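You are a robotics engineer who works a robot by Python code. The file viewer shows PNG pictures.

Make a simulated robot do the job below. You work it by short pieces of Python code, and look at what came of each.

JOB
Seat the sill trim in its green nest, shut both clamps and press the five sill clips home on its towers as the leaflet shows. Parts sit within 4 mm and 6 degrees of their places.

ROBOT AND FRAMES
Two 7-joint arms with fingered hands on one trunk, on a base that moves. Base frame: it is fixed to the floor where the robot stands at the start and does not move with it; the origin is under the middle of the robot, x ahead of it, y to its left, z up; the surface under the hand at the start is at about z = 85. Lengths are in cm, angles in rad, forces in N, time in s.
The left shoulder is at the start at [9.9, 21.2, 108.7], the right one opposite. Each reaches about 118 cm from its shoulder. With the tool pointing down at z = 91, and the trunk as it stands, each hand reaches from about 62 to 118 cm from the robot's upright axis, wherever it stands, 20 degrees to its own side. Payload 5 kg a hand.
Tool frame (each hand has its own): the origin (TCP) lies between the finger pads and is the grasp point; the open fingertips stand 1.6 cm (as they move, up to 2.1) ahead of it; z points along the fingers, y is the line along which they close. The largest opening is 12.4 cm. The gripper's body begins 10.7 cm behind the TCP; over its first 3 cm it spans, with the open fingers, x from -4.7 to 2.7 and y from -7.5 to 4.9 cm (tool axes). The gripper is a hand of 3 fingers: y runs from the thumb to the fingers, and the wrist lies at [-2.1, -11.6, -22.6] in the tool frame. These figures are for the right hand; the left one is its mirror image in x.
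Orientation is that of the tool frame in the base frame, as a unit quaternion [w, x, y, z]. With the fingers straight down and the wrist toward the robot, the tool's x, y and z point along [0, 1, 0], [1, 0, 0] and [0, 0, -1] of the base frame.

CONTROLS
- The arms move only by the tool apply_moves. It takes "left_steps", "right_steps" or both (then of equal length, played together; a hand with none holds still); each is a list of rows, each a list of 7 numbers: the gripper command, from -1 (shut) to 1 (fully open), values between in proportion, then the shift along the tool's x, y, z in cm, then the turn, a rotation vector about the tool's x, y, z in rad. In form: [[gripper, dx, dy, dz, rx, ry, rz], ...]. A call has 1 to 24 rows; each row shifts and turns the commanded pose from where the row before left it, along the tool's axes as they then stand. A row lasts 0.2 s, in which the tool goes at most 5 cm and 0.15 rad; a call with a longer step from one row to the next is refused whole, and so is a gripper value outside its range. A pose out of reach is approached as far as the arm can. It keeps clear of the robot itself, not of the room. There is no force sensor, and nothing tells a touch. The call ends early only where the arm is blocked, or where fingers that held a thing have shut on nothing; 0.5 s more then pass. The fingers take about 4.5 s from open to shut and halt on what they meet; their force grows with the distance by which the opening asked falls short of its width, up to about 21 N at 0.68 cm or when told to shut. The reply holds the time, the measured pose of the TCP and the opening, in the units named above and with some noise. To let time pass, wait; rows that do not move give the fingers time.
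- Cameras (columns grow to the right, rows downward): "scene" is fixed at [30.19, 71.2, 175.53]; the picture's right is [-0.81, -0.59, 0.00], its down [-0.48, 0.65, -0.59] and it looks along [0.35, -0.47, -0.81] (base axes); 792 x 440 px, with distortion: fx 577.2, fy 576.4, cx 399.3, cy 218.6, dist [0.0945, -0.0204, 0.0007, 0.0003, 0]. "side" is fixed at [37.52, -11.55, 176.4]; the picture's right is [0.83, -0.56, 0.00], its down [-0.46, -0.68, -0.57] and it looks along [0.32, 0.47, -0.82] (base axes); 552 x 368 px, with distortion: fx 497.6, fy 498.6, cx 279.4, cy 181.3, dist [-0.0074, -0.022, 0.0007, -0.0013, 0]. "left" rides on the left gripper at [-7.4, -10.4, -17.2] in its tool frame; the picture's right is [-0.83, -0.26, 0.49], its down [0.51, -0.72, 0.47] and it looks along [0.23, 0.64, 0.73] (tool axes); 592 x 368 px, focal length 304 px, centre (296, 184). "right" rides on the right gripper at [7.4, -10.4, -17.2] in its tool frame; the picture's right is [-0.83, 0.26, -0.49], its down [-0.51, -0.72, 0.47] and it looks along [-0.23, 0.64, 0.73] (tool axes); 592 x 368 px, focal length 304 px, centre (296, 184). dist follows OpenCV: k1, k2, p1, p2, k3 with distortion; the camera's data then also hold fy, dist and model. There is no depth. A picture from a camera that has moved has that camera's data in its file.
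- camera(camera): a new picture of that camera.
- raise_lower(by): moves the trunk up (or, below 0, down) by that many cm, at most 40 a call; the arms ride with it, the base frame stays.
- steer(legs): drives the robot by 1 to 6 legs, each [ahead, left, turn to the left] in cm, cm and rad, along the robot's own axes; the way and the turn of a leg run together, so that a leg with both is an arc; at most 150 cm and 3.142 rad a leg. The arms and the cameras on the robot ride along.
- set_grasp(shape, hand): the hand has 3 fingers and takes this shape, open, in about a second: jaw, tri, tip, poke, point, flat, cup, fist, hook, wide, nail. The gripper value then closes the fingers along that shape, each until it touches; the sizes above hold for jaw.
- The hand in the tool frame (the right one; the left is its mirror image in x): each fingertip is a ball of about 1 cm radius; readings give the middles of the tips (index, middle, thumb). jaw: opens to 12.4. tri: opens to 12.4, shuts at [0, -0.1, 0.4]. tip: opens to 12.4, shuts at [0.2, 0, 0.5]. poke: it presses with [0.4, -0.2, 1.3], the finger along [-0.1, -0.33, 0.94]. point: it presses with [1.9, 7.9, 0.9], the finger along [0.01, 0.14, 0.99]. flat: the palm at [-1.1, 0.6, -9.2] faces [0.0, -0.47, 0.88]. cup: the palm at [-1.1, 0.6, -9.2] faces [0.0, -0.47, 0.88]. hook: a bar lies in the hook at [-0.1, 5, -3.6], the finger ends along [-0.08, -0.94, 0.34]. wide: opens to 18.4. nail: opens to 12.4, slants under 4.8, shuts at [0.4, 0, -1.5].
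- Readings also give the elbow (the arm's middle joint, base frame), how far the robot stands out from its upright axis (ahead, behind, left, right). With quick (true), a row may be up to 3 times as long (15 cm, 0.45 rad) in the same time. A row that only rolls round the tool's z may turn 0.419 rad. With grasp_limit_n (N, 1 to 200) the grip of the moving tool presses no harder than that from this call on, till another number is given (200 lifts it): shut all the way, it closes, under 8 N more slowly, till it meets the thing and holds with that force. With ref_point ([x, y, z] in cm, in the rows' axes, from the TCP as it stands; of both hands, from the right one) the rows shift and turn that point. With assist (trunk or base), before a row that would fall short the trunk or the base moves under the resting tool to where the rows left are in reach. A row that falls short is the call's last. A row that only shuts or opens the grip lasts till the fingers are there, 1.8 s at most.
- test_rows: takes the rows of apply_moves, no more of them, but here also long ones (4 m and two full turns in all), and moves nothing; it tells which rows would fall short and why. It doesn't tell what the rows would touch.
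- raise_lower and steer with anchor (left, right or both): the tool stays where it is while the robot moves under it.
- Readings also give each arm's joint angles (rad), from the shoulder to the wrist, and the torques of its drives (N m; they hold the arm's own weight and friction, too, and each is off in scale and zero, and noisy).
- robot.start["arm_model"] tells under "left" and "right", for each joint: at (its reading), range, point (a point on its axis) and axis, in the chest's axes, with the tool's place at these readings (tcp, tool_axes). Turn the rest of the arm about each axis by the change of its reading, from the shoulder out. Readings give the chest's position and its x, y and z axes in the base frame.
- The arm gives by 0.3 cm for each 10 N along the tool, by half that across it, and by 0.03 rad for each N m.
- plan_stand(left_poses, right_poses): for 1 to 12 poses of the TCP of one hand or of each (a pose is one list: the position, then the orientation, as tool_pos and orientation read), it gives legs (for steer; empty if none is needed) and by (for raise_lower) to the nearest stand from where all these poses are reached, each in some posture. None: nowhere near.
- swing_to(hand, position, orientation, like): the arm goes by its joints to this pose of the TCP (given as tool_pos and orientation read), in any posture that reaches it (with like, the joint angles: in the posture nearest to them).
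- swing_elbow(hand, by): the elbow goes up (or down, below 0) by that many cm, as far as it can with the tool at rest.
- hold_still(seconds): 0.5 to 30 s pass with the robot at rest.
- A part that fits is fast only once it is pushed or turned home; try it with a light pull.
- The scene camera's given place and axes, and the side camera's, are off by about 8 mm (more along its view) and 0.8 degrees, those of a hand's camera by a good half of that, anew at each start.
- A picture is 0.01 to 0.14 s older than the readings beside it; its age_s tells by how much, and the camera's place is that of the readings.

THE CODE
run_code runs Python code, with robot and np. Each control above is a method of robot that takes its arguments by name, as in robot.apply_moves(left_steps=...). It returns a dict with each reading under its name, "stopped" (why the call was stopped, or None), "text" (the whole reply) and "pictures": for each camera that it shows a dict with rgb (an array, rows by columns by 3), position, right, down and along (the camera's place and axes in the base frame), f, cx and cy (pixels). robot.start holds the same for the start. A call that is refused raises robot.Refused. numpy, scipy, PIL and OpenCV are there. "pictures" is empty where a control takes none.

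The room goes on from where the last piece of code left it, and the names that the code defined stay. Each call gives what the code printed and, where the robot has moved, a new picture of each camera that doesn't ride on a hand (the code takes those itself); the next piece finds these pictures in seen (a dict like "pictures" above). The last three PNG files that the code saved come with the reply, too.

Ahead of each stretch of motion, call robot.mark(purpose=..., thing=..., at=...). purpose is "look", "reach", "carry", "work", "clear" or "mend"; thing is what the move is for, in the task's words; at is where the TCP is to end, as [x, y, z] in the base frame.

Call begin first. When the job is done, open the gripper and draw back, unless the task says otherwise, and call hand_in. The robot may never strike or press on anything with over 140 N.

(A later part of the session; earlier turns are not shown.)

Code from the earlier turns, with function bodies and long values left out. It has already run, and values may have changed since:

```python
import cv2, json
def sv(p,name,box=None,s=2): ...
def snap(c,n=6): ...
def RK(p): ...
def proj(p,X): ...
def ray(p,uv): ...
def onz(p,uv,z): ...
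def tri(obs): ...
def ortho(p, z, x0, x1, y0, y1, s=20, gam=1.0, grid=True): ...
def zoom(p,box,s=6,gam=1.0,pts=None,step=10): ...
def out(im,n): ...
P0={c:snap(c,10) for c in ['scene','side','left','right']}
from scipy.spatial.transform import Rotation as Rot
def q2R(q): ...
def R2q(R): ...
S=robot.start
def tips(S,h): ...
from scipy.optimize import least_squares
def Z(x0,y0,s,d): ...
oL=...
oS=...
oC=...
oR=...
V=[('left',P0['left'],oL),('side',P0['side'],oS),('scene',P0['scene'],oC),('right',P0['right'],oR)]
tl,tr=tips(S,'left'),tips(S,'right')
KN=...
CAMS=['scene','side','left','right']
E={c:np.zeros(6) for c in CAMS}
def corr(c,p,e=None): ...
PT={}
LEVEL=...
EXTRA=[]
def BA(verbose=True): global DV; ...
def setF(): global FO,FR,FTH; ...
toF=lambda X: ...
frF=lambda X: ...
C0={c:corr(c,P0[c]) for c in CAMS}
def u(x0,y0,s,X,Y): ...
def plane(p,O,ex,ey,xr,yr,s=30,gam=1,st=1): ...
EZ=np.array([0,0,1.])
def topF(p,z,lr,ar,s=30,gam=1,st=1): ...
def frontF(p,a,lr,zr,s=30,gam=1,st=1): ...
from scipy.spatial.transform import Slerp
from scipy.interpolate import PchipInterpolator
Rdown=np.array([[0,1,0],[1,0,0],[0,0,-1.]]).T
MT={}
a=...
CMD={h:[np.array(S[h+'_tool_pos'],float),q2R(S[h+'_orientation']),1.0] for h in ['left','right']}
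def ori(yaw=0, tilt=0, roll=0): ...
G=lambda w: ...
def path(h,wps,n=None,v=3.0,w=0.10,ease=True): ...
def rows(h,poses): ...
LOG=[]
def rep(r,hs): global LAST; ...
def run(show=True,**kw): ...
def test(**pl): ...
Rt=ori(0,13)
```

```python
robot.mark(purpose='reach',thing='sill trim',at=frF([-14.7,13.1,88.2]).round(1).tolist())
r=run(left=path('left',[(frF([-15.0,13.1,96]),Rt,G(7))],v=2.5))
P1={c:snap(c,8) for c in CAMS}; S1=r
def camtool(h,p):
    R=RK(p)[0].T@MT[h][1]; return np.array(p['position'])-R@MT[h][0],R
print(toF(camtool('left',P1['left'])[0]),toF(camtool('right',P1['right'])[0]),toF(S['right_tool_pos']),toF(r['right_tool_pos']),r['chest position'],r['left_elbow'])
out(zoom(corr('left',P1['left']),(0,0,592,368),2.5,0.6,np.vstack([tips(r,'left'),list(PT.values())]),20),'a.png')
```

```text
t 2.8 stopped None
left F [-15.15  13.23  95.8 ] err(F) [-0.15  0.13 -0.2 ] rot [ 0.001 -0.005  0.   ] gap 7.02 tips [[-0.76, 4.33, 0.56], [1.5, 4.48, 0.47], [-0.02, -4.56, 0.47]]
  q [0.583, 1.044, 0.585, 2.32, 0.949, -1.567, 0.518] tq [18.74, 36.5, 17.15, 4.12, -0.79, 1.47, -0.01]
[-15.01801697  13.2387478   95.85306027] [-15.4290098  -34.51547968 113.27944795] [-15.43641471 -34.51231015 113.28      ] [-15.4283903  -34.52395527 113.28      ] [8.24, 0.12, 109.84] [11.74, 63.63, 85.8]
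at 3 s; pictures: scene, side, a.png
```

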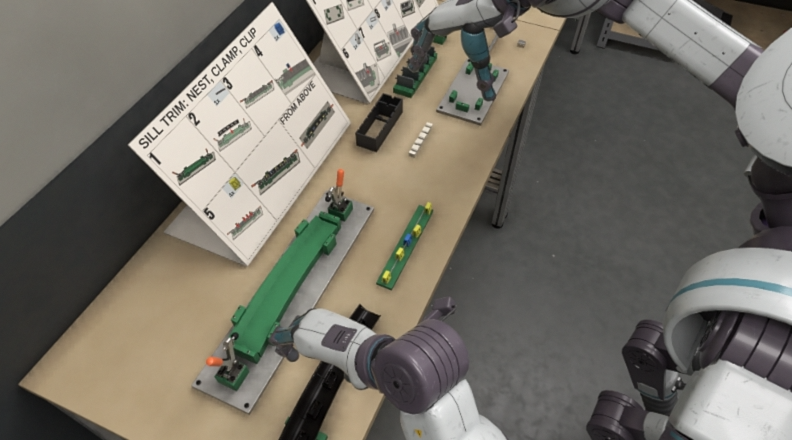

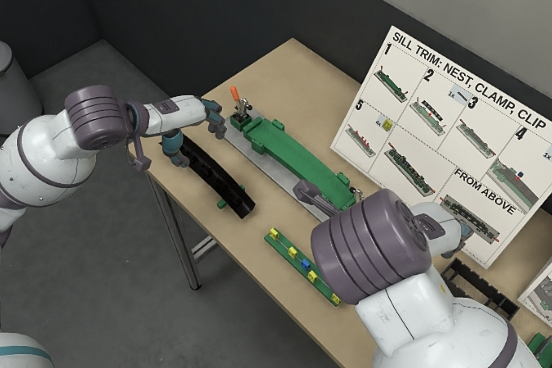

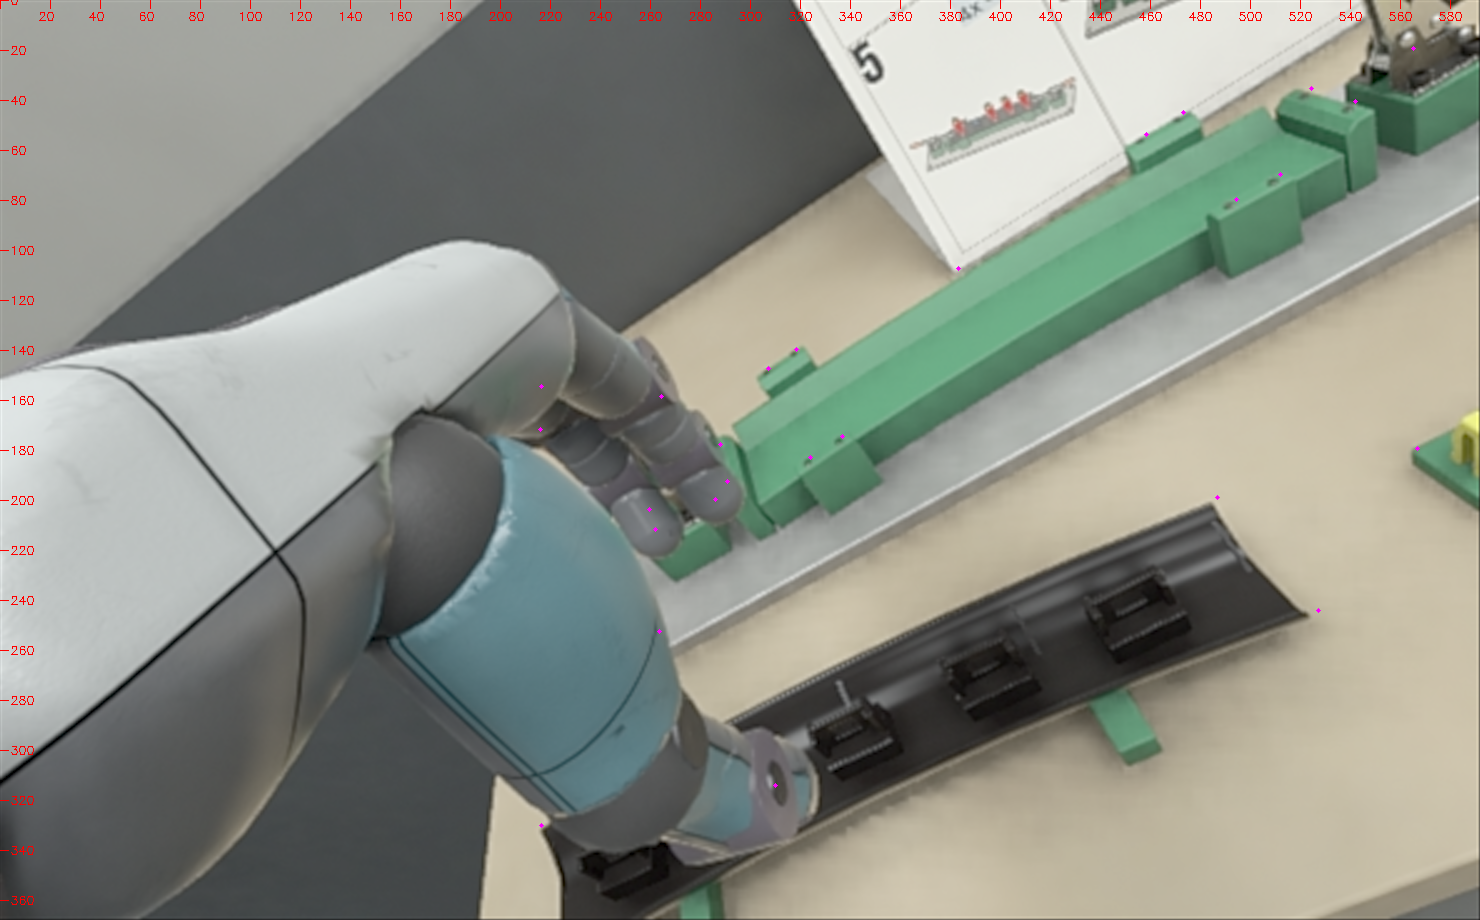

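```python
def patches(c,p,names,hw=10,s=12,gam=.7,cols=6,pts=None):
    q=corr(c,p); ims=[]; org={}
    for n in names:
        X=PT[n] if pts is None else pts[n]
        uv=np.round(proj(q,X)[0]).astype(int)
        im=zoom(q,(uv[0]-hw,uv[1]-hw,uv[0]+hw,uv[1]+hw),s,gam,[X],10000)
        cv2.putText(im,n,(4,14),0,0.5,(255,0,0),1); im[0]=255; im[:,0]=255
        i=len(ims); org[n]=(uv[0]-hw-(i%cols)*2*hw,uv[1]-hw-(i//cols)*2*hw,s); ims.append(im)
    while len(ims)%cols: ims.append(np.zeros_like(ims[0]))
    return np.vstack([np.hstack(ims[i:i+cols]) for i in range(0,len(ims),cols)]),org
def pick(org,**d): return {k:np.array([org[k][0]+v[0]/org[k][2],org[k][1]+v[1]/org[k][2],v[2] if len(v)>2 else .35]) for k,v in d.items()}
im,org1=patches('left',P1['left'],['nLl','nLr','fLl','fLr','fRl','fRr','nRl','nRr','eRf','eRn','eLf','lBL','tFL','TFR','TNR','TFL']); out(im,'a.png')
im,org2=patches('scene',P1['scene'],['bNL','bFL','nLl','nLr','fLl','fLr','eLf','eLn','hL','pL']); out(im,'b.png')
out(np.vstack([np.hstack([zoom(corr('side',P1['side']),(140,90,240,180),7,0.6,tips(S1,'left')),zoom(corr('scene',P1['scene']),(260,300,360,390),7,0.6,tips(S1,'left'))]),zoom(P1['left'],(310,210,485,320),8,0.45)]),'c.png')
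```

```text
at 3 s; pictures: a.png, b.png, c.png
```

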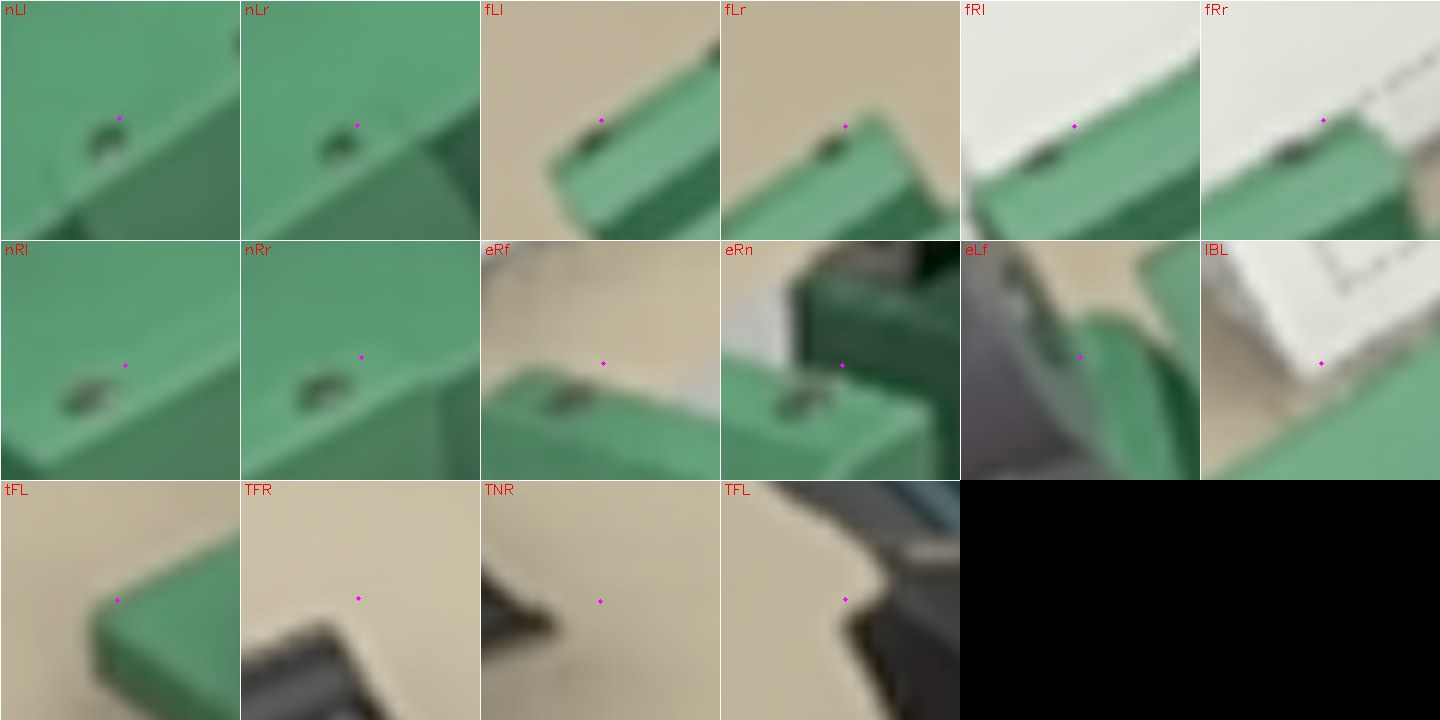

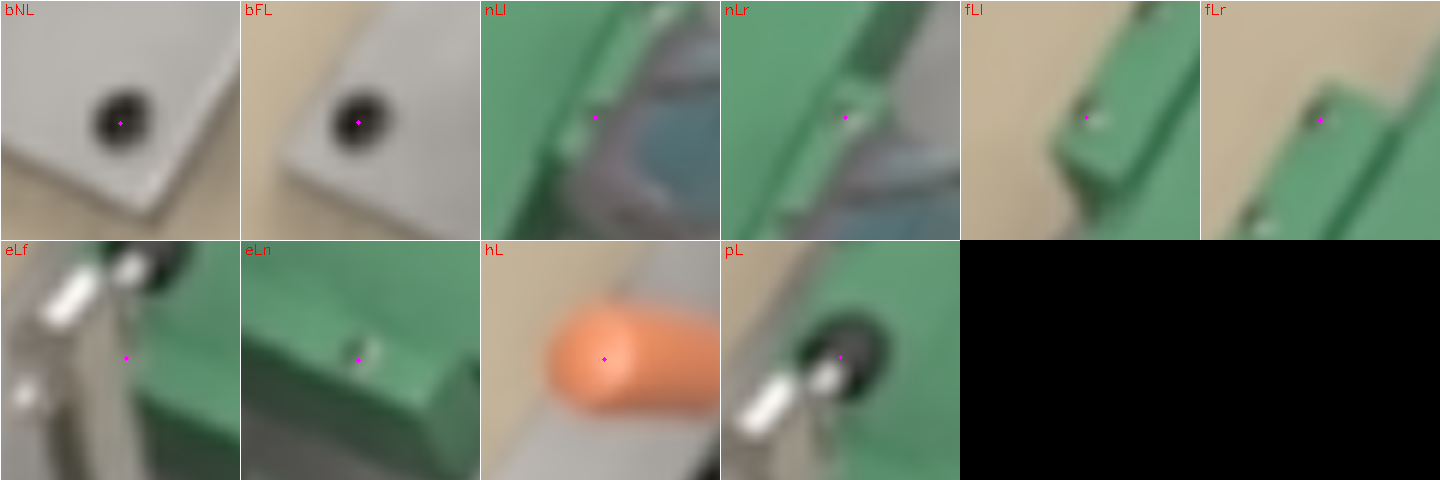

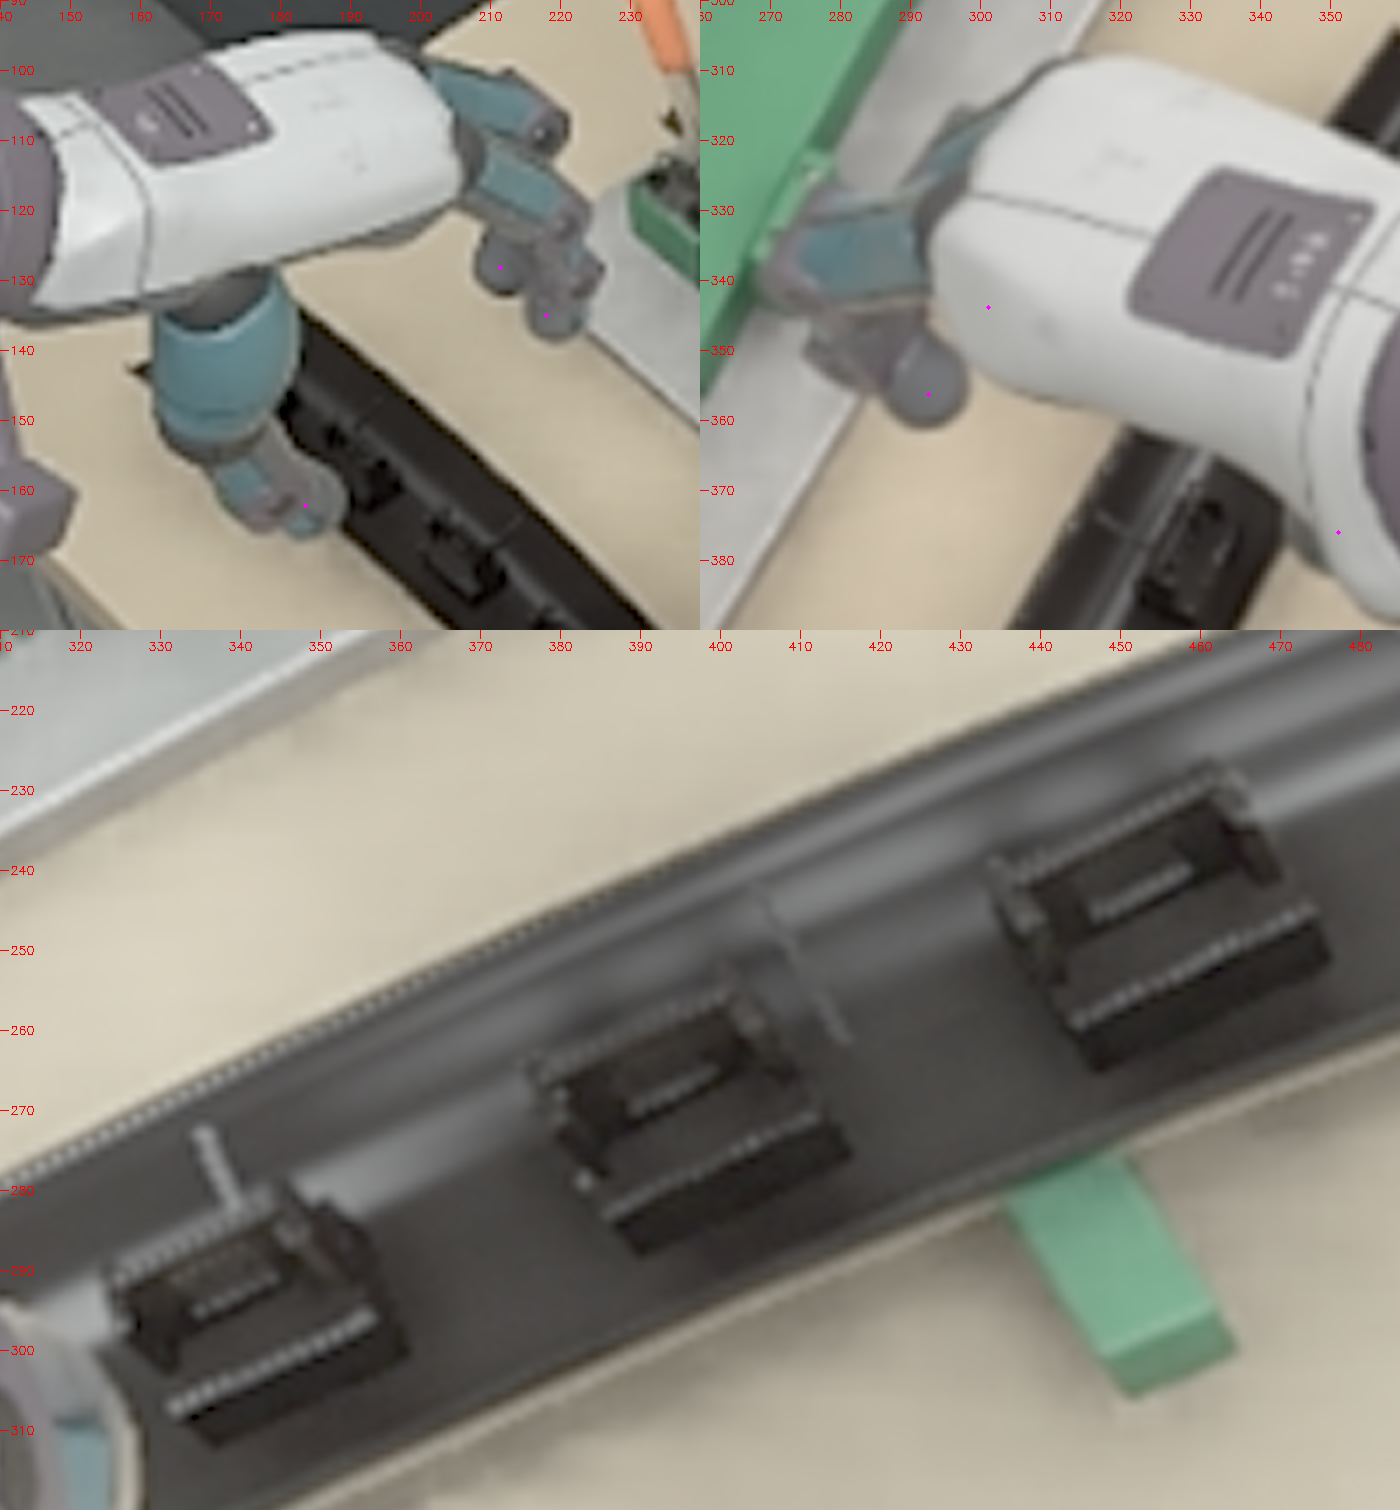

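```python
V.append(('left',P1['left'],pick(org1,nLl=(107,144),nLr=(341,149),fLl=(594,141),fLr=(830,149),fRl=(1045,158),fRr=(1293,152),nRl=(90,398),nRr=(326,393),eRf=(570,398),eRn=(806,401),lBL=(1308,390,.8),tFL=(90,612,.7),TFR=(329,618,.6),TNR=(563,628,.6),TFL=(839,622,.6))))
V[2][2].update(pick(org2,bNL=(122,122),nLr=(848,113),fLl=(1089,113),fLr=(1320,116),eLn=(362,353),hL=(603,358,.7),pL=(843,357,.7)))
t1=tips(S1,'left')
KN+=[('side',P1['side'],t1[1],(211.9,128.1),.9),('side',P1['side'],t1[0],(219.4,134.7),.9),('side',P1['side'],t1[2],(184.3,161.9),1.2),('scene',P1['scene'],t1[1],(292.4,355.4),.9),('left',P1['left'],t1[0],(286.4,198.8),1.8),('left',P1['left'],t1[1],(262.8,212.4),1.8)]
BA(); setF(); print(FO,np.degrees(FTH))
for n in PT: print(n,np.round(toF(PT[n]),2))
```

```text
0 left rms 0.23 []
1 side rms 0.30 [('fRr', [-0.4, -1.2])]
2 scene rms 0.20 []
3 right rms 0.20 []
4 left rms 0.16 []
kn side [ 0.2 -0.4]; kn side [-0.2 -1.1]; kn scene [-0.1 -1. ]; kn scene [-0.2 -0.5]; kn left [0.8 0.5]; kn left [ 0.5 -0. ]; kn right [ 0.1 -1.5]; kn right [ 2.1 -0.1]; kn side [0.3 0. ]; kn side [-0.6  0.2]; kn side [0.1 0.1]; kn scene [ 0.1 -0.4]; kn left [-0.6  1. ]; kn left [-0.4 -1. ]; 
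scene [0.44 0.55 1.12] [ 0.18 -0.62 -2.75] sd [0.21 0.21 0.17] [0.37 0.39 0.24]
side [-0.48 -0.21 -0.38] [-0.41 -0.15  0.93] sd [0.21 0.22 0.16] [0.41 0.39 0.31]
left [-0.04  0.1  -0.17] [ 0.21 -0.19 -0.77] sd [0.17 0.14 0.12] [0.1  0.11 0.14]
right [ 0.06  0.17 -0.51] [ 0.29 -0.24  0.16] sd [0.21 0.22 0.17] [0.16 0.15 0.18]
TFL [58.37 64.22 87.85] [0.13 0.14 0.19]
TFR [62.99 36.75 87.85] [0.12 0.09 0.18]
TNL [53.44 63.3  86.67] [0.13 0.17 0.37]
TNR [59.05 35.93 86.56] [0.12 0.09 0.19]
bFL [76.42 62.19 86.14] [0.15 0.11 0.18]
bFR [84.24 19.82 86.14] [0.18 0.12 0.18]
bNL [67.4  60.52 86.13] [0.12 0.1  0.17]
bNR [75.23 18.15 86.13] [0.14 0.11 0.17]
dFL [100.47  78.04  84.88] [0.34 0.21 0.4 ]
eLf [74.83 55.07 89.38] [0.13 0.1  0.15]
eLn [71.9  54.53 89.38] [0.12 0.09 0.15]
eRf [79.89 25.82 89.38] [0.13 0.1  0.14]
eRn [77.56 25.38 89.37] [0.13 0.09 0.14]
fLl [77.76 51.57 90.37] [0.12 0.09 0.14]
fLr [78.17 49.92 90.37] [0.12 0.09 0.14]
fRl [81.15 31.74 90.35] [0.13 0.09 0.14]
fRr [81.38 30.09 90.32] [0.13 0.09 0.14]
hL [72.04 60.04 96.48] [0.14 0.11 0.16]
hR [79.48 20.13 96.48] [0.15 0.11 0.16]
lBL [85.9  41.53 85.46] [0.17 0.11 0.19]
lBR [93.53  0.32 85.46] [0.3  0.19 0.36]
lTL [100.65  44.3  111.48] [0.23 0.15 0.23]
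lTR [108.47   2.87 111.45] [0.45 0.22 0.28]
nLl [71.06 50.14 89.35] [0.11 0.08 0.13]
nLr [71.51 48.49 89.37] [0.11 0.08 0.13]
nRl [75.08 30.78 89.36] [0.12 0.09 0.13]
nRr [75.28 29.11 89.36] [0.12 0.09 0.13]
pL [73.04 54.84 94.54] [0.14 0.1  0.16]
pR [78.49 25.51 94.53] [0.14 0.1  0.15]
tFL [63.9  30.81 85.77] [0.14 0.1  0.19]
tFR [67.49 11.27 85.77] [0.15 0.14 0.19]
tNL [60.84 30.2  85.77] [0.15 0.13 0.19]
tNR [64.48 10.71 85.77] [0.16 0.15 0.19]
[75.82388333 40.16920326  0.        ] 10.469110328139337
TFL [-12.79  26.83  87.85]
TFR [-13.25  -1.03  87.85]
TNL [-17.81  26.81  86.67]
TNR [-17.26  -1.12  86.56]
bFL [ 4.59 21.54 86.14]
bFR [  4.58 -21.54  86.14]
bNL [-4.59 21.55 86.13]
bNR [ -4.58 -21.55  86.13]
dFL [31.12 32.76 84.88]
eLf [ 1.73 14.83 89.38]
eLn [-1.25 14.84 89.38]
eRf [  1.39 -14.84  89.38]
eRn [ -0.98 -14.86  89.37]
fLl [ 3.97 10.86 90.37]
fLr [ 4.08  9.17 90.37]
fRl [ 3.7  -9.26 90.35]
fRr [  3.63 -10.92  90.32]
hL [-0.11 20.23 96.48]
hR [-5.000e-02 -2.037e+01  9.648e+01]
lBL [10.15 -0.49 85.46]
lBR [ 10.18 -42.4   85.46]
lTL [ 25.16  -0.45 111.48]
lTR [ 25.32 -42.61 111.45]
nLl [-2.87 10.67 89.35]
nLr [-2.73  8.97 89.37]
nRl [-2.43 -9.1  89.36]
nRr [ -2.54 -10.78  89.36]
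pL [-7.000e-02  1.493e+01  9.454e+01]
pR [-4.000e-02 -1.490e+01  9.453e+01]
tFL [-13.42  -7.04  85.77]
tFR [-13.44 -26.91  85.77]
tNL [-16.55  -7.08  85.77]
tNR [-16.5  -26.91  85.77]
at 3 s; pictures: none, as the robot has not moved
```

```python
from scipy.ndimage import map_coordinates
def VW(j): c,p,_=V[j]; return corr(c,p,E[c]+DV[j])
def samp(p,X):
    uv=proj(p,X); return np.stack([map_coordinates(p['f32'][...,k],[uv[:,1],uv[:,0]],order=1) for k in range(3)],-1)
def edge_a(p,l,z,a0,a1,fn):
    a=np.linspace(a0,a1,200); v=np.mean([fn(samp(p,frF(np.c_[a,np.full(200,l+dl),np.full(200,z)]))) for dl in (-.2,-.1,0,.1,.2)],0)
    th=(v[:20].mean()+np.median(v[-60:]))/2; i=np.argmax((v-th)*np.sign(v[0]-th)<0); return a[i]
def edge3(views,l,z,a0,a1,fn):
    for it in range(3):
        A=[];b=[]
        for p in views:
            a=edge_a(p,l,z,a0,a1,fn); c=toF(p['position']); k=(c[0]-a)/(c[2]-z); A.append([1,-k]); b.append(a-k*z)
        a,z=np.linalg.lstsq(np.array(A),np.array(b),rcond=None)[0]
    return np.round([a,z],2)
lum=lambda c:c.mean(-1)
for l in [2,8,10,12,13]:
    print(l,'near',edge3([VW(0),VW(4)],l,86.6,-17.8,-16.0,lum),'far',edge3([VW(0),VW(4)],l,87.8,-11.3,-13.5,lum))
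out(np.vstack([topF(VW(0),87.85,(16,-2),(-11,-19),70,.45),topF(VW(4),87.85,(16,-2),(-11,-19),70,.45)]),'a.png')
out(np.vstack([topF(VW(0),88.1,(17,-17),(5,-5),40,.8),topF(VW(4),88.1,(17,-17),(5,-5),40,.8),topF(corr('scene',P1['scene']),88.1,(17,-17),(5,-5),40,.8)]),'b.png')
```

```text
2 near [-17.02  86.63] far [-12.84  87.77]
8 near [-16.26  83.44] far [-12.36  87.8 ]
10 near [-16.27  83.69] far [-12.26  87.78]
12 near [-16.3   84.12] far [-12.17  87.73]
13 near [-16.24  83.62] far [-12.17  87.78]
at 3 s; pictures: a.png, b.png
```

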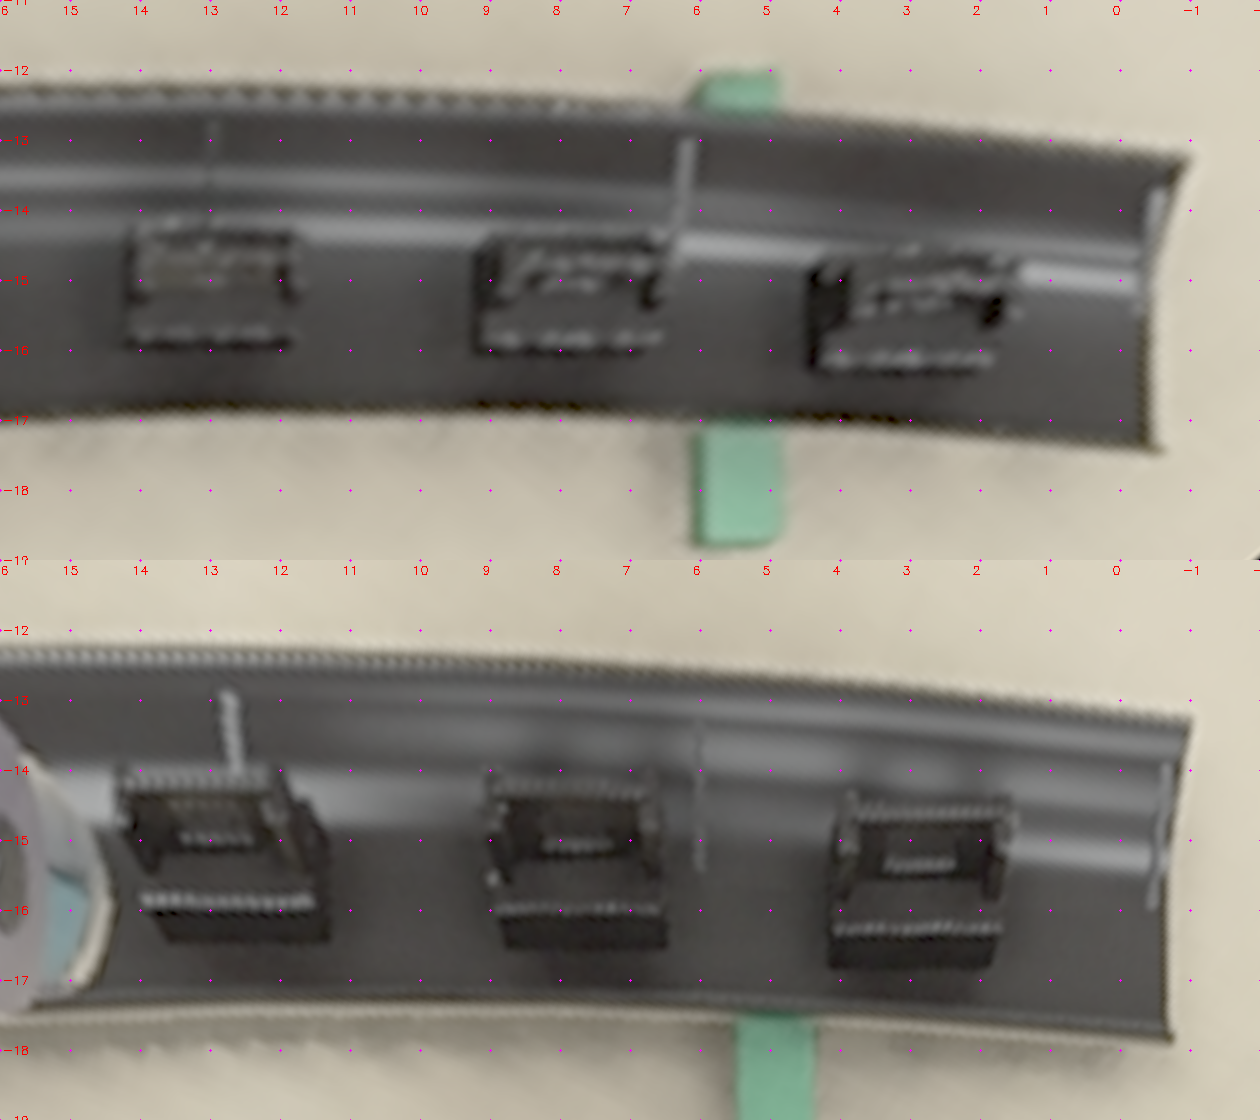

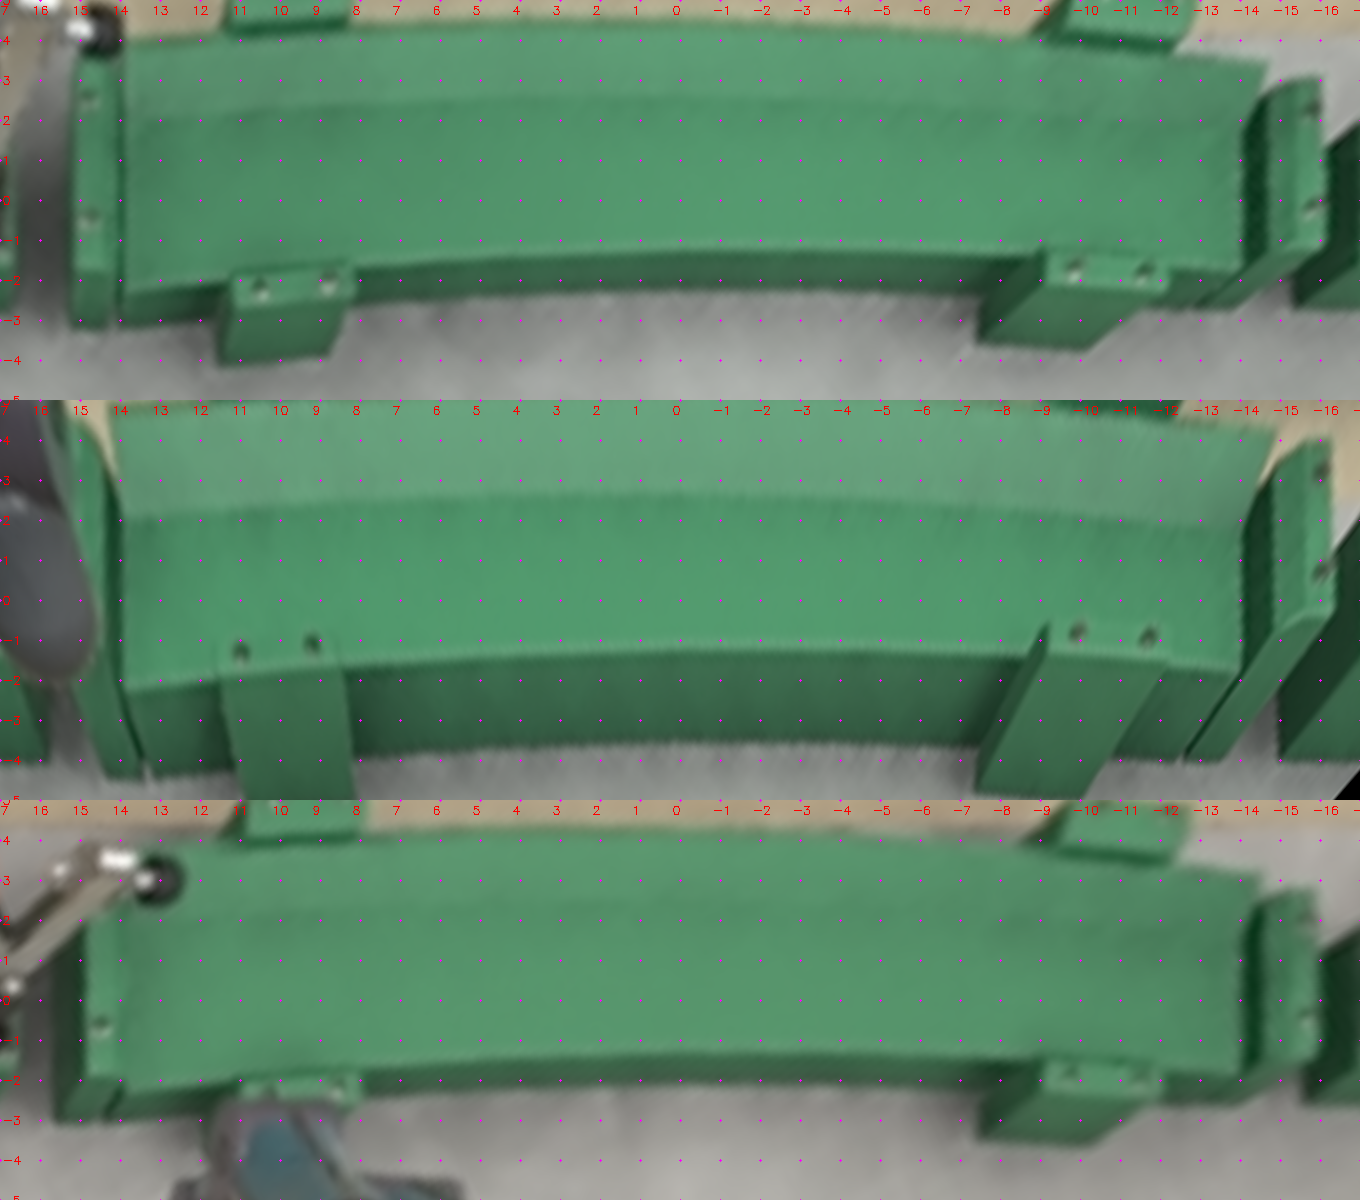

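```python
Rt=ori(0,11)
robot.mark(purpose='reach',thing='sill trim',at=frF([-14.45,13.0,87.7]).round(1).tolist())
r=run(left=path('left',[(frF([-14.5,13.0,91]),Rt,G(6.0)),(frF([-14.45,13.0,87.75]),Rt,None)],v=1.5))
P2={c:snap(c,6) for c in ['left','side','scene']}; S2=r
print(toF(camtool('left',P2['left'])[0]), toF(tips(r,'left')))
out(zoom(corr('left',P2['left']),(0,0,592,368),2.5,0.6,np.vstack([tips(r,'left'),list(PT.values())]),20),'a.png')
out(np.hstack([zoom(corr('side',P2['side']),(150,110,260,220),6,0.6,tips(r,'left')),zoom(corr('scene',P2['scene']),(270,300,380,410),6,0.6,tips(r,'left'))]),'b.png')
```

```text
t 4.9 stopped None
left F [-14.67  13.14  87.58] err(F) [-0.22  0.14 -0.17] rot [ 0.    -0.005  0.003] gap 5.94 tips [[-0.81, 3.96, 0.54], [1.49, 4.0, 0.54], [-0.02, -3.95, 0.33]]
  q [0.478, 0.942, 0.541, 2.307, 0.841, -1.475, 0.466] tq [16.12, 33.35, 15.5, 8.28, -0.93, 1.74, -0.09]
[-14.47465474  12.97162095  87.5170016 ] [[-10.68415928  12.31083678  87.80752473]
 [-10.63596543  14.61067833  87.80503902]
 [-18.48630525  13.12540383  86.50395319]]
at 5 s; pictures: scene, side, a.png, b.png
```

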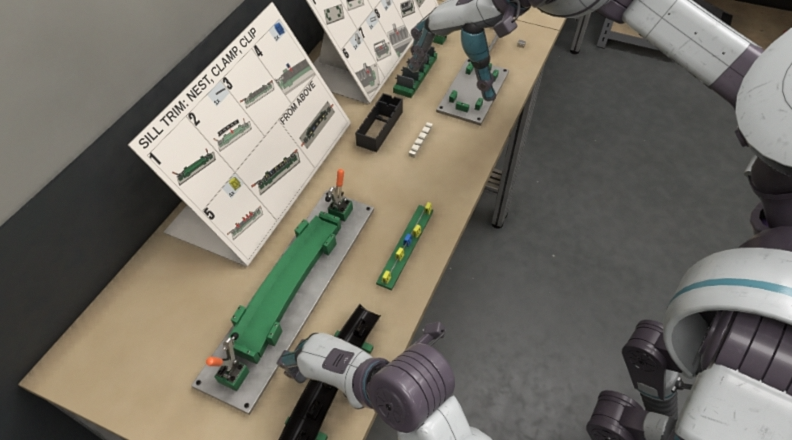

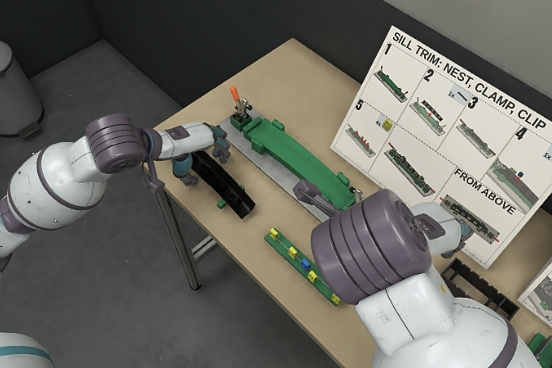

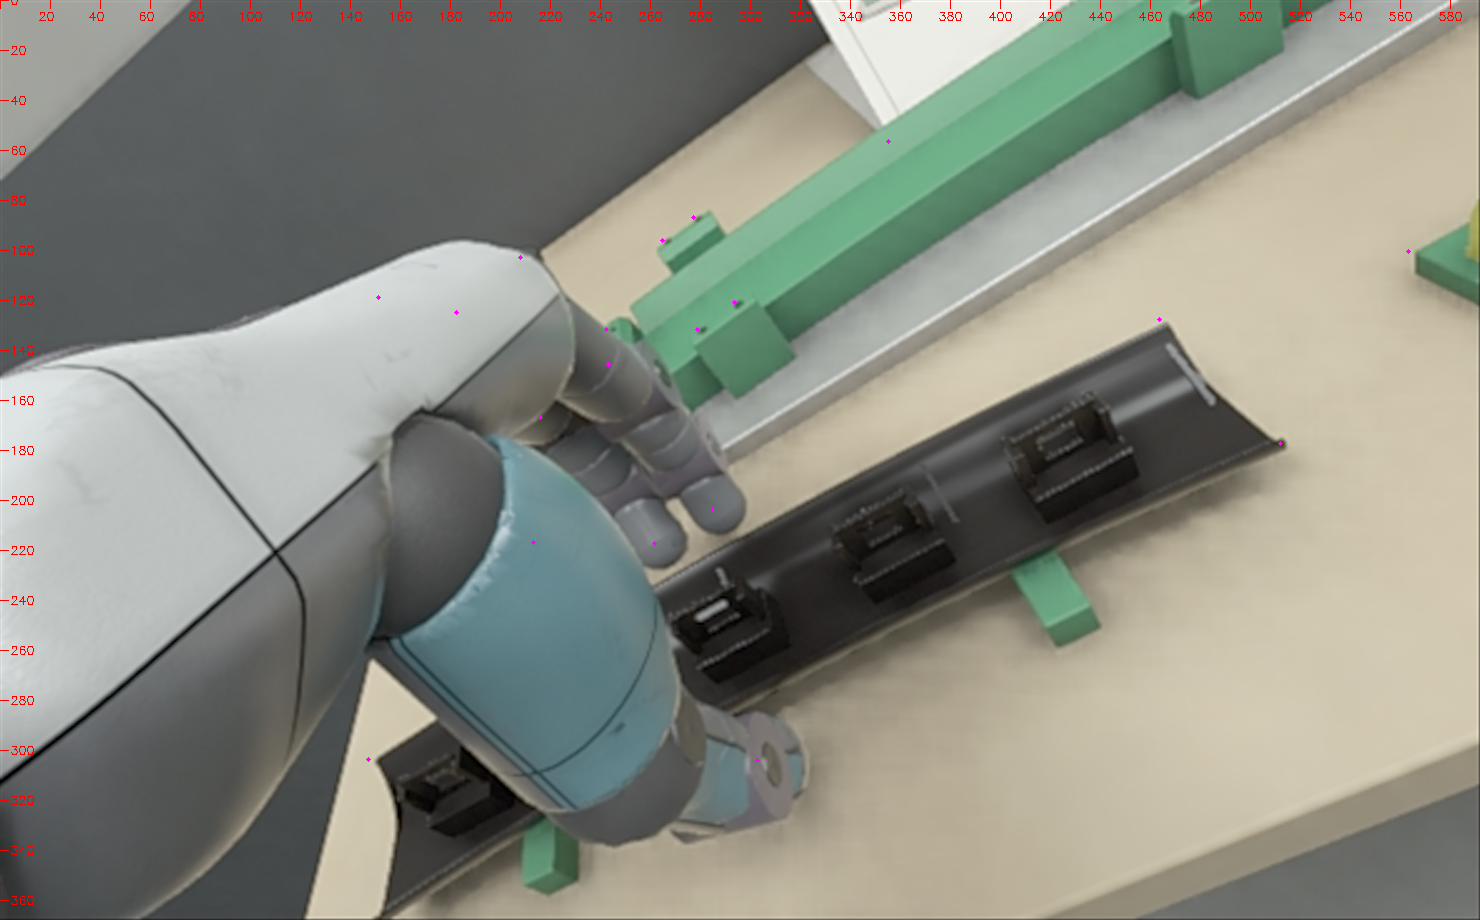

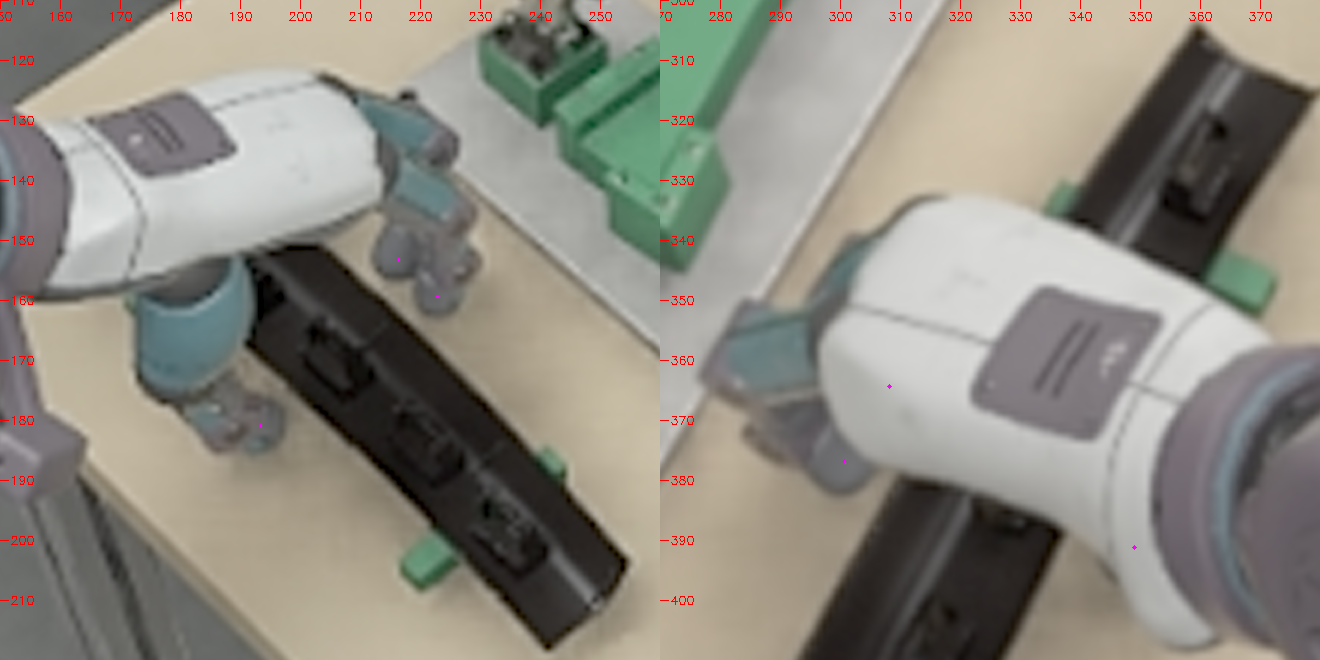

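```python
for s_,p_ in [(S,P0),(S1,P1),(S2,P2)]:
    for h in ['left','right']:
        p=p_.get(h) or snap(h,1); R=q2R(s_[h+'_orientation'])
        print(h,s_[h+'_tool_pos'],s_[h+'_orientation'],p['position'],np.round(R.T@(p['position']-np.array(s_[h+'_tool_pos'])),3),np.round(Rot.from_matrix((RK(p)[0]@R).T@MT[h][1]).as_rotvec(),4))
print(S2['text'])
```

```text
left [58.37, 60.37, 115.15] [0.0, 0.707, 0.708, 0.001] [ 47.9   53.04 132.29] [ -7.291 -10.456 -17.165] [ 0. -0. -0.]
right [66.99, 3.3, 113.28] [0.0, 0.707, 0.707, 0.0] [ 56.53  10.63 130.3 ] [  7.33 -10.46 -17.02] [-0.  0.  0.]
left [58.63, 50.31, 95.8] [0.074, 0.636, 0.763, 0.085] [ 46.29  40.62 110.25] [ -7.386 -10.298 -17.157] [ 0.0002  0.0045 -0.0022]
right [67.0, 3.29, 113.28] [0.0, 0.707, 0.707, 0.0] [ 56.54  10.63 130.3 ] [  7.34 -10.46 -17.02] [ 0.0001 -0.0001  0.0001]
left [59.01, 50.42, 87.58] [0.063, 0.638, 0.764, 0.072] [ 47.2   40.78 102.41] [ -7.45  -10.275 -17.066] [-0.0002 -0.0005 -0.0005]
right [67.0, 3.29, 113.28] [0.0, 0.707, 0.707, 0.0] [ 56.53  10.62 130.3 ] [  7.33 -10.47 -17.02] [0. 0. 0.]
time_s: 4.9
left_tool_pos: [59.01, 50.42, 87.58]
left_orientation: [0.063, 0.638, 0.764, 0.072]
left_finger_gap: 5.94
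left_shape: jaw
left_fingertips: [[-0.81, 3.96, 0.54], [1.49, 4.0, 0.54], [-0.02, -3.95, 0.33]]
left_joint angles: [0.478, 0.942, 0.541, 2.307, 0.841, -1.475, 0.466]
left_joint torques: [16.12, 33.35, 15.5, 8.28, -0.93, 1.74, -0.09]
left_elbow: [8.81, 61.03, 81.75]
right_tool_pos: [67.0, 3.29, 113.28]
right_orientation: [0.0, 0.707, 0.707, 0.0]
right_finger_gap: 12.36
right_shape: jaw
right_fingertips: [[0.95, 7.05, 0.34], [-1.68, 7.11, 0.47], [-0.02, -7.19, 0.22]]
right_joint angles: [2.267, 0.403, -1.019, 1.955, 1.147, -2.011, 1.306]
right_joint torques: [49.89, 2.55, 25.23, -2.79, -1.34, 0.3, -0.28]
right_elbow: [54.74, -37.25, 113.62]
left joints allow a turn about the tool's z of: [3.84, -0.873]
trunk travel left (down, up): [-27.6, 28.7]
robot x, y, heading: [0.21, 0.34, -0.001]
stands out: [76.6, 29.7, 70.1, 45.8]
chest position: [8.23, 0.12, 109.84]
chest axes: [[0.8079, 0.0, -0.5893], [0.0, 1.0, 0.0], [0.5893, 0.0, 0.8079]]
at 5 s; pictures: none, as the robot has not moved
```

```python
im,org1=patches('left',P2['left'],['nLl','nLr','fLl','fLr','eLf','tFL','TFR','TNR','TFL']); out(im,'b.png')
robot.mark(purpose='reach',thing='sill trim',at=frF([-14.3,13.0,87.72]).round(1).tolist())
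pg=frF([-14.3,13.0,87.72])
r=run(left=[(pg,Rt,G(5.2)),(pg,Rt,-1),(pg,Rt,-1)],grasp_limit_n=12)
P3={c:snap(c,6) for c in ['left','side','scene']}; S3=r
print(toF(camtool('left',P3['left'])[0]), toF(tips(r,'left')))
out(zoom(corr('left',P3['left']),(0,0,592,368),2.5,0.6,np.vstack([tips(r,'left'),list(PT.values())]),20),'a.png')
```

```text
t 6.8 stopped None
left F [-14.61  13.08  87.64] err(F) [-0.31  0.08 -0.08] rot [ 0.    -0.005  0.003] gap 3.34 tips [[-0.79, 1.85, 0.29], [1.54, 2.43, 0.29], [-0.05, -1.95, 0.13]]
  q [0.482, 0.944, 0.538, 2.306, 0.841, -1.475, 0.468] tq [16.87, 34.3, 17.36, 6.68, -0.76, 1.5, 0.01]
[-14.43543735  13.01556235  87.73619124] [[-12.74149862  12.28631966  87.71106445]
 [-12.16307177  14.61455504  87.81127614]
 [-16.49954206  13.03841418  87.14127213]]
at 7 s; pictures: scene, side, b.png, a.png
```

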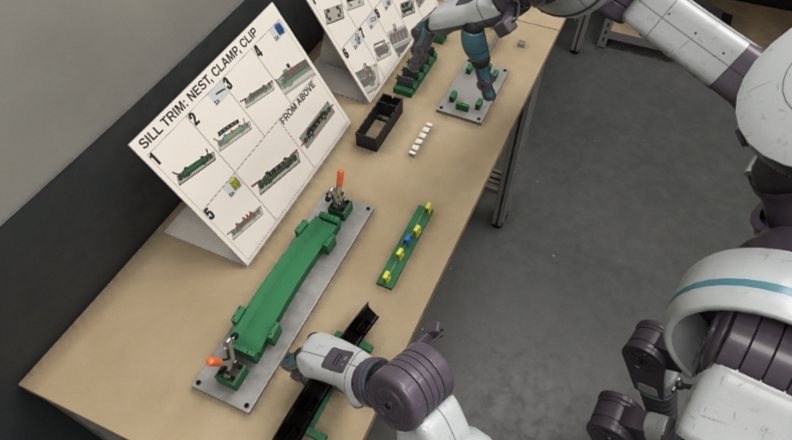

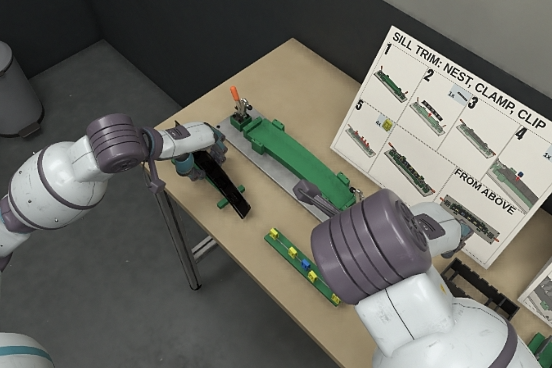

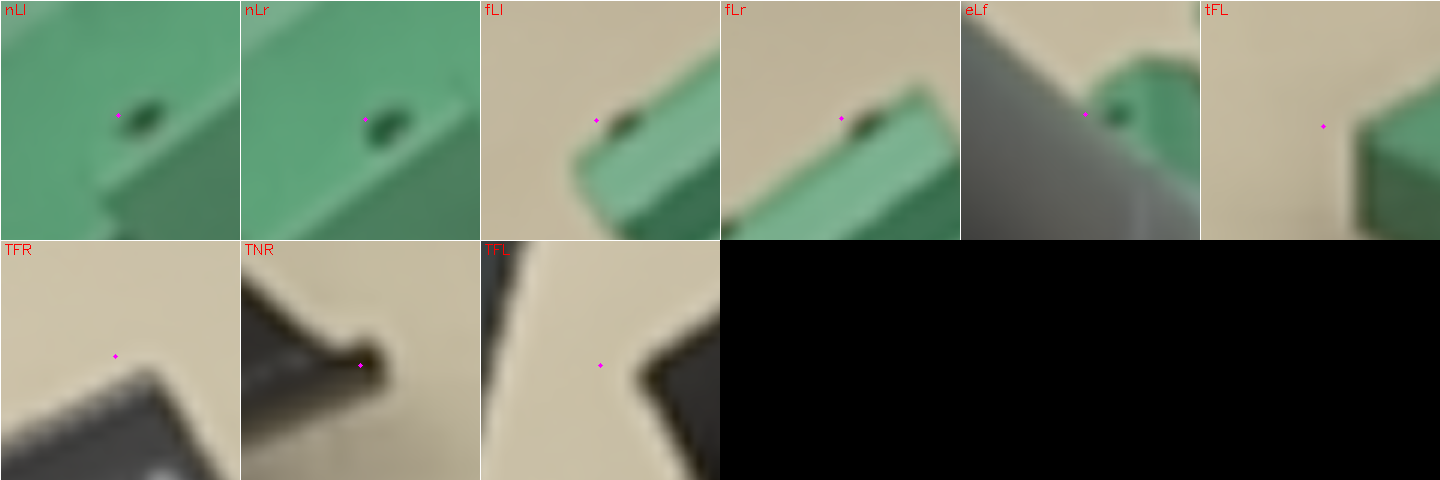

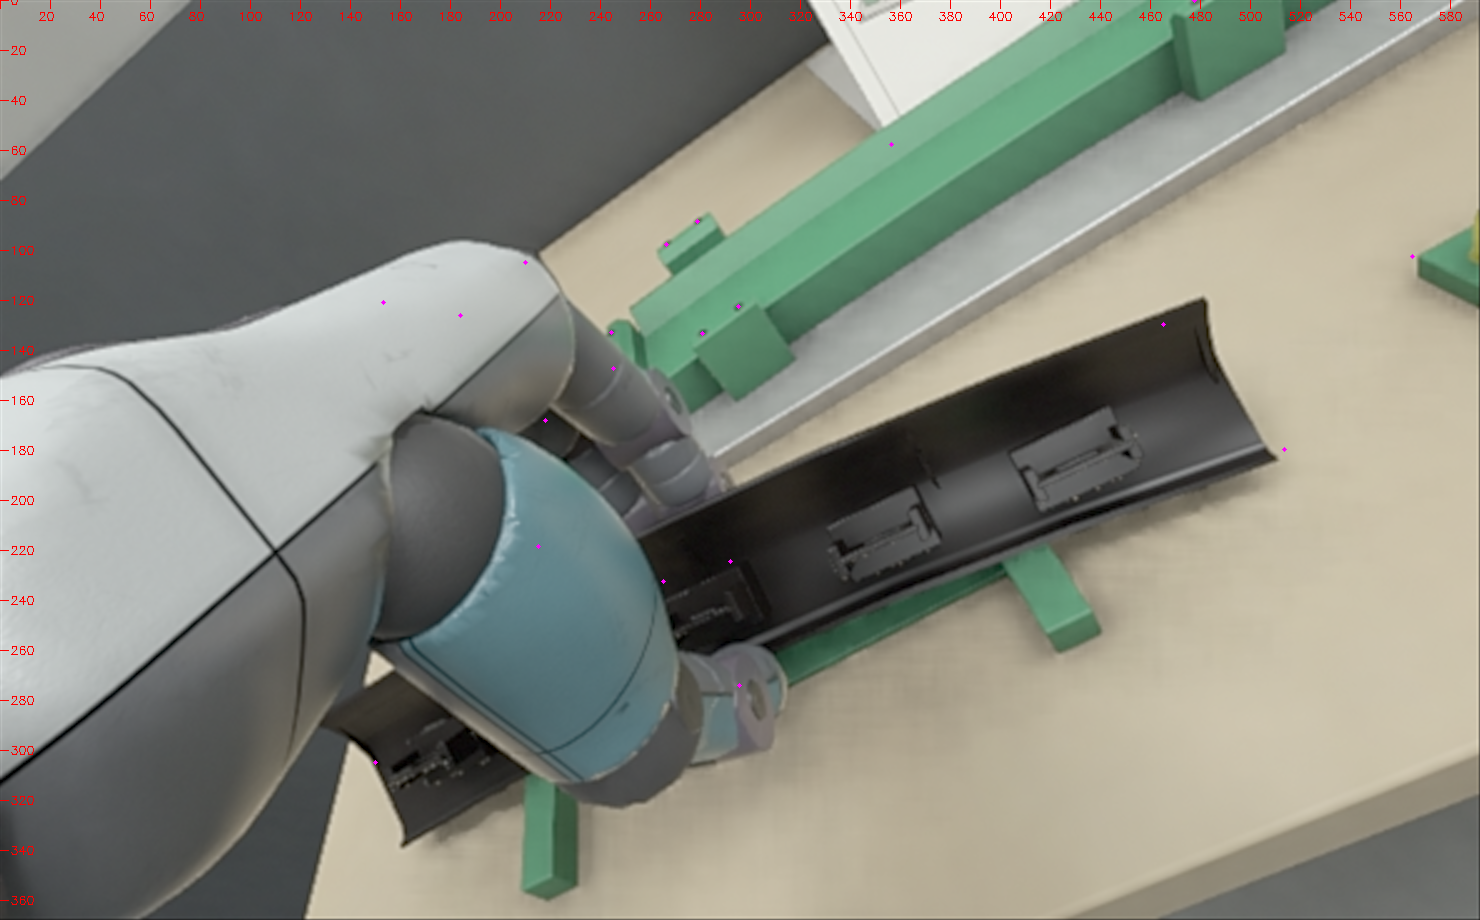

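```python
out(np.hstack([zoom(corr('side',P3['side']),(150,110,260,225),6,0.5,tips(r,'left')),zoom(corr('scene',P3['scene']),(265,295,390,440),115*6/145,0.5,tips(r,'left'))[:690]]),'a.png')
out(zoom(corr('left',P3['left']),(240,170,400,310),8,0.4,tips(r,'left')),'b.png')
out(np.hstack([zoom(corr('left',P3['left']),(390,105,520,220),6,0.4),zoom(corr('left',P2['left']),(390,105,520,220),6,0.4)]),'c.png')
```

```text
at 7 s; pictures: a.png, b.png, c.png
```

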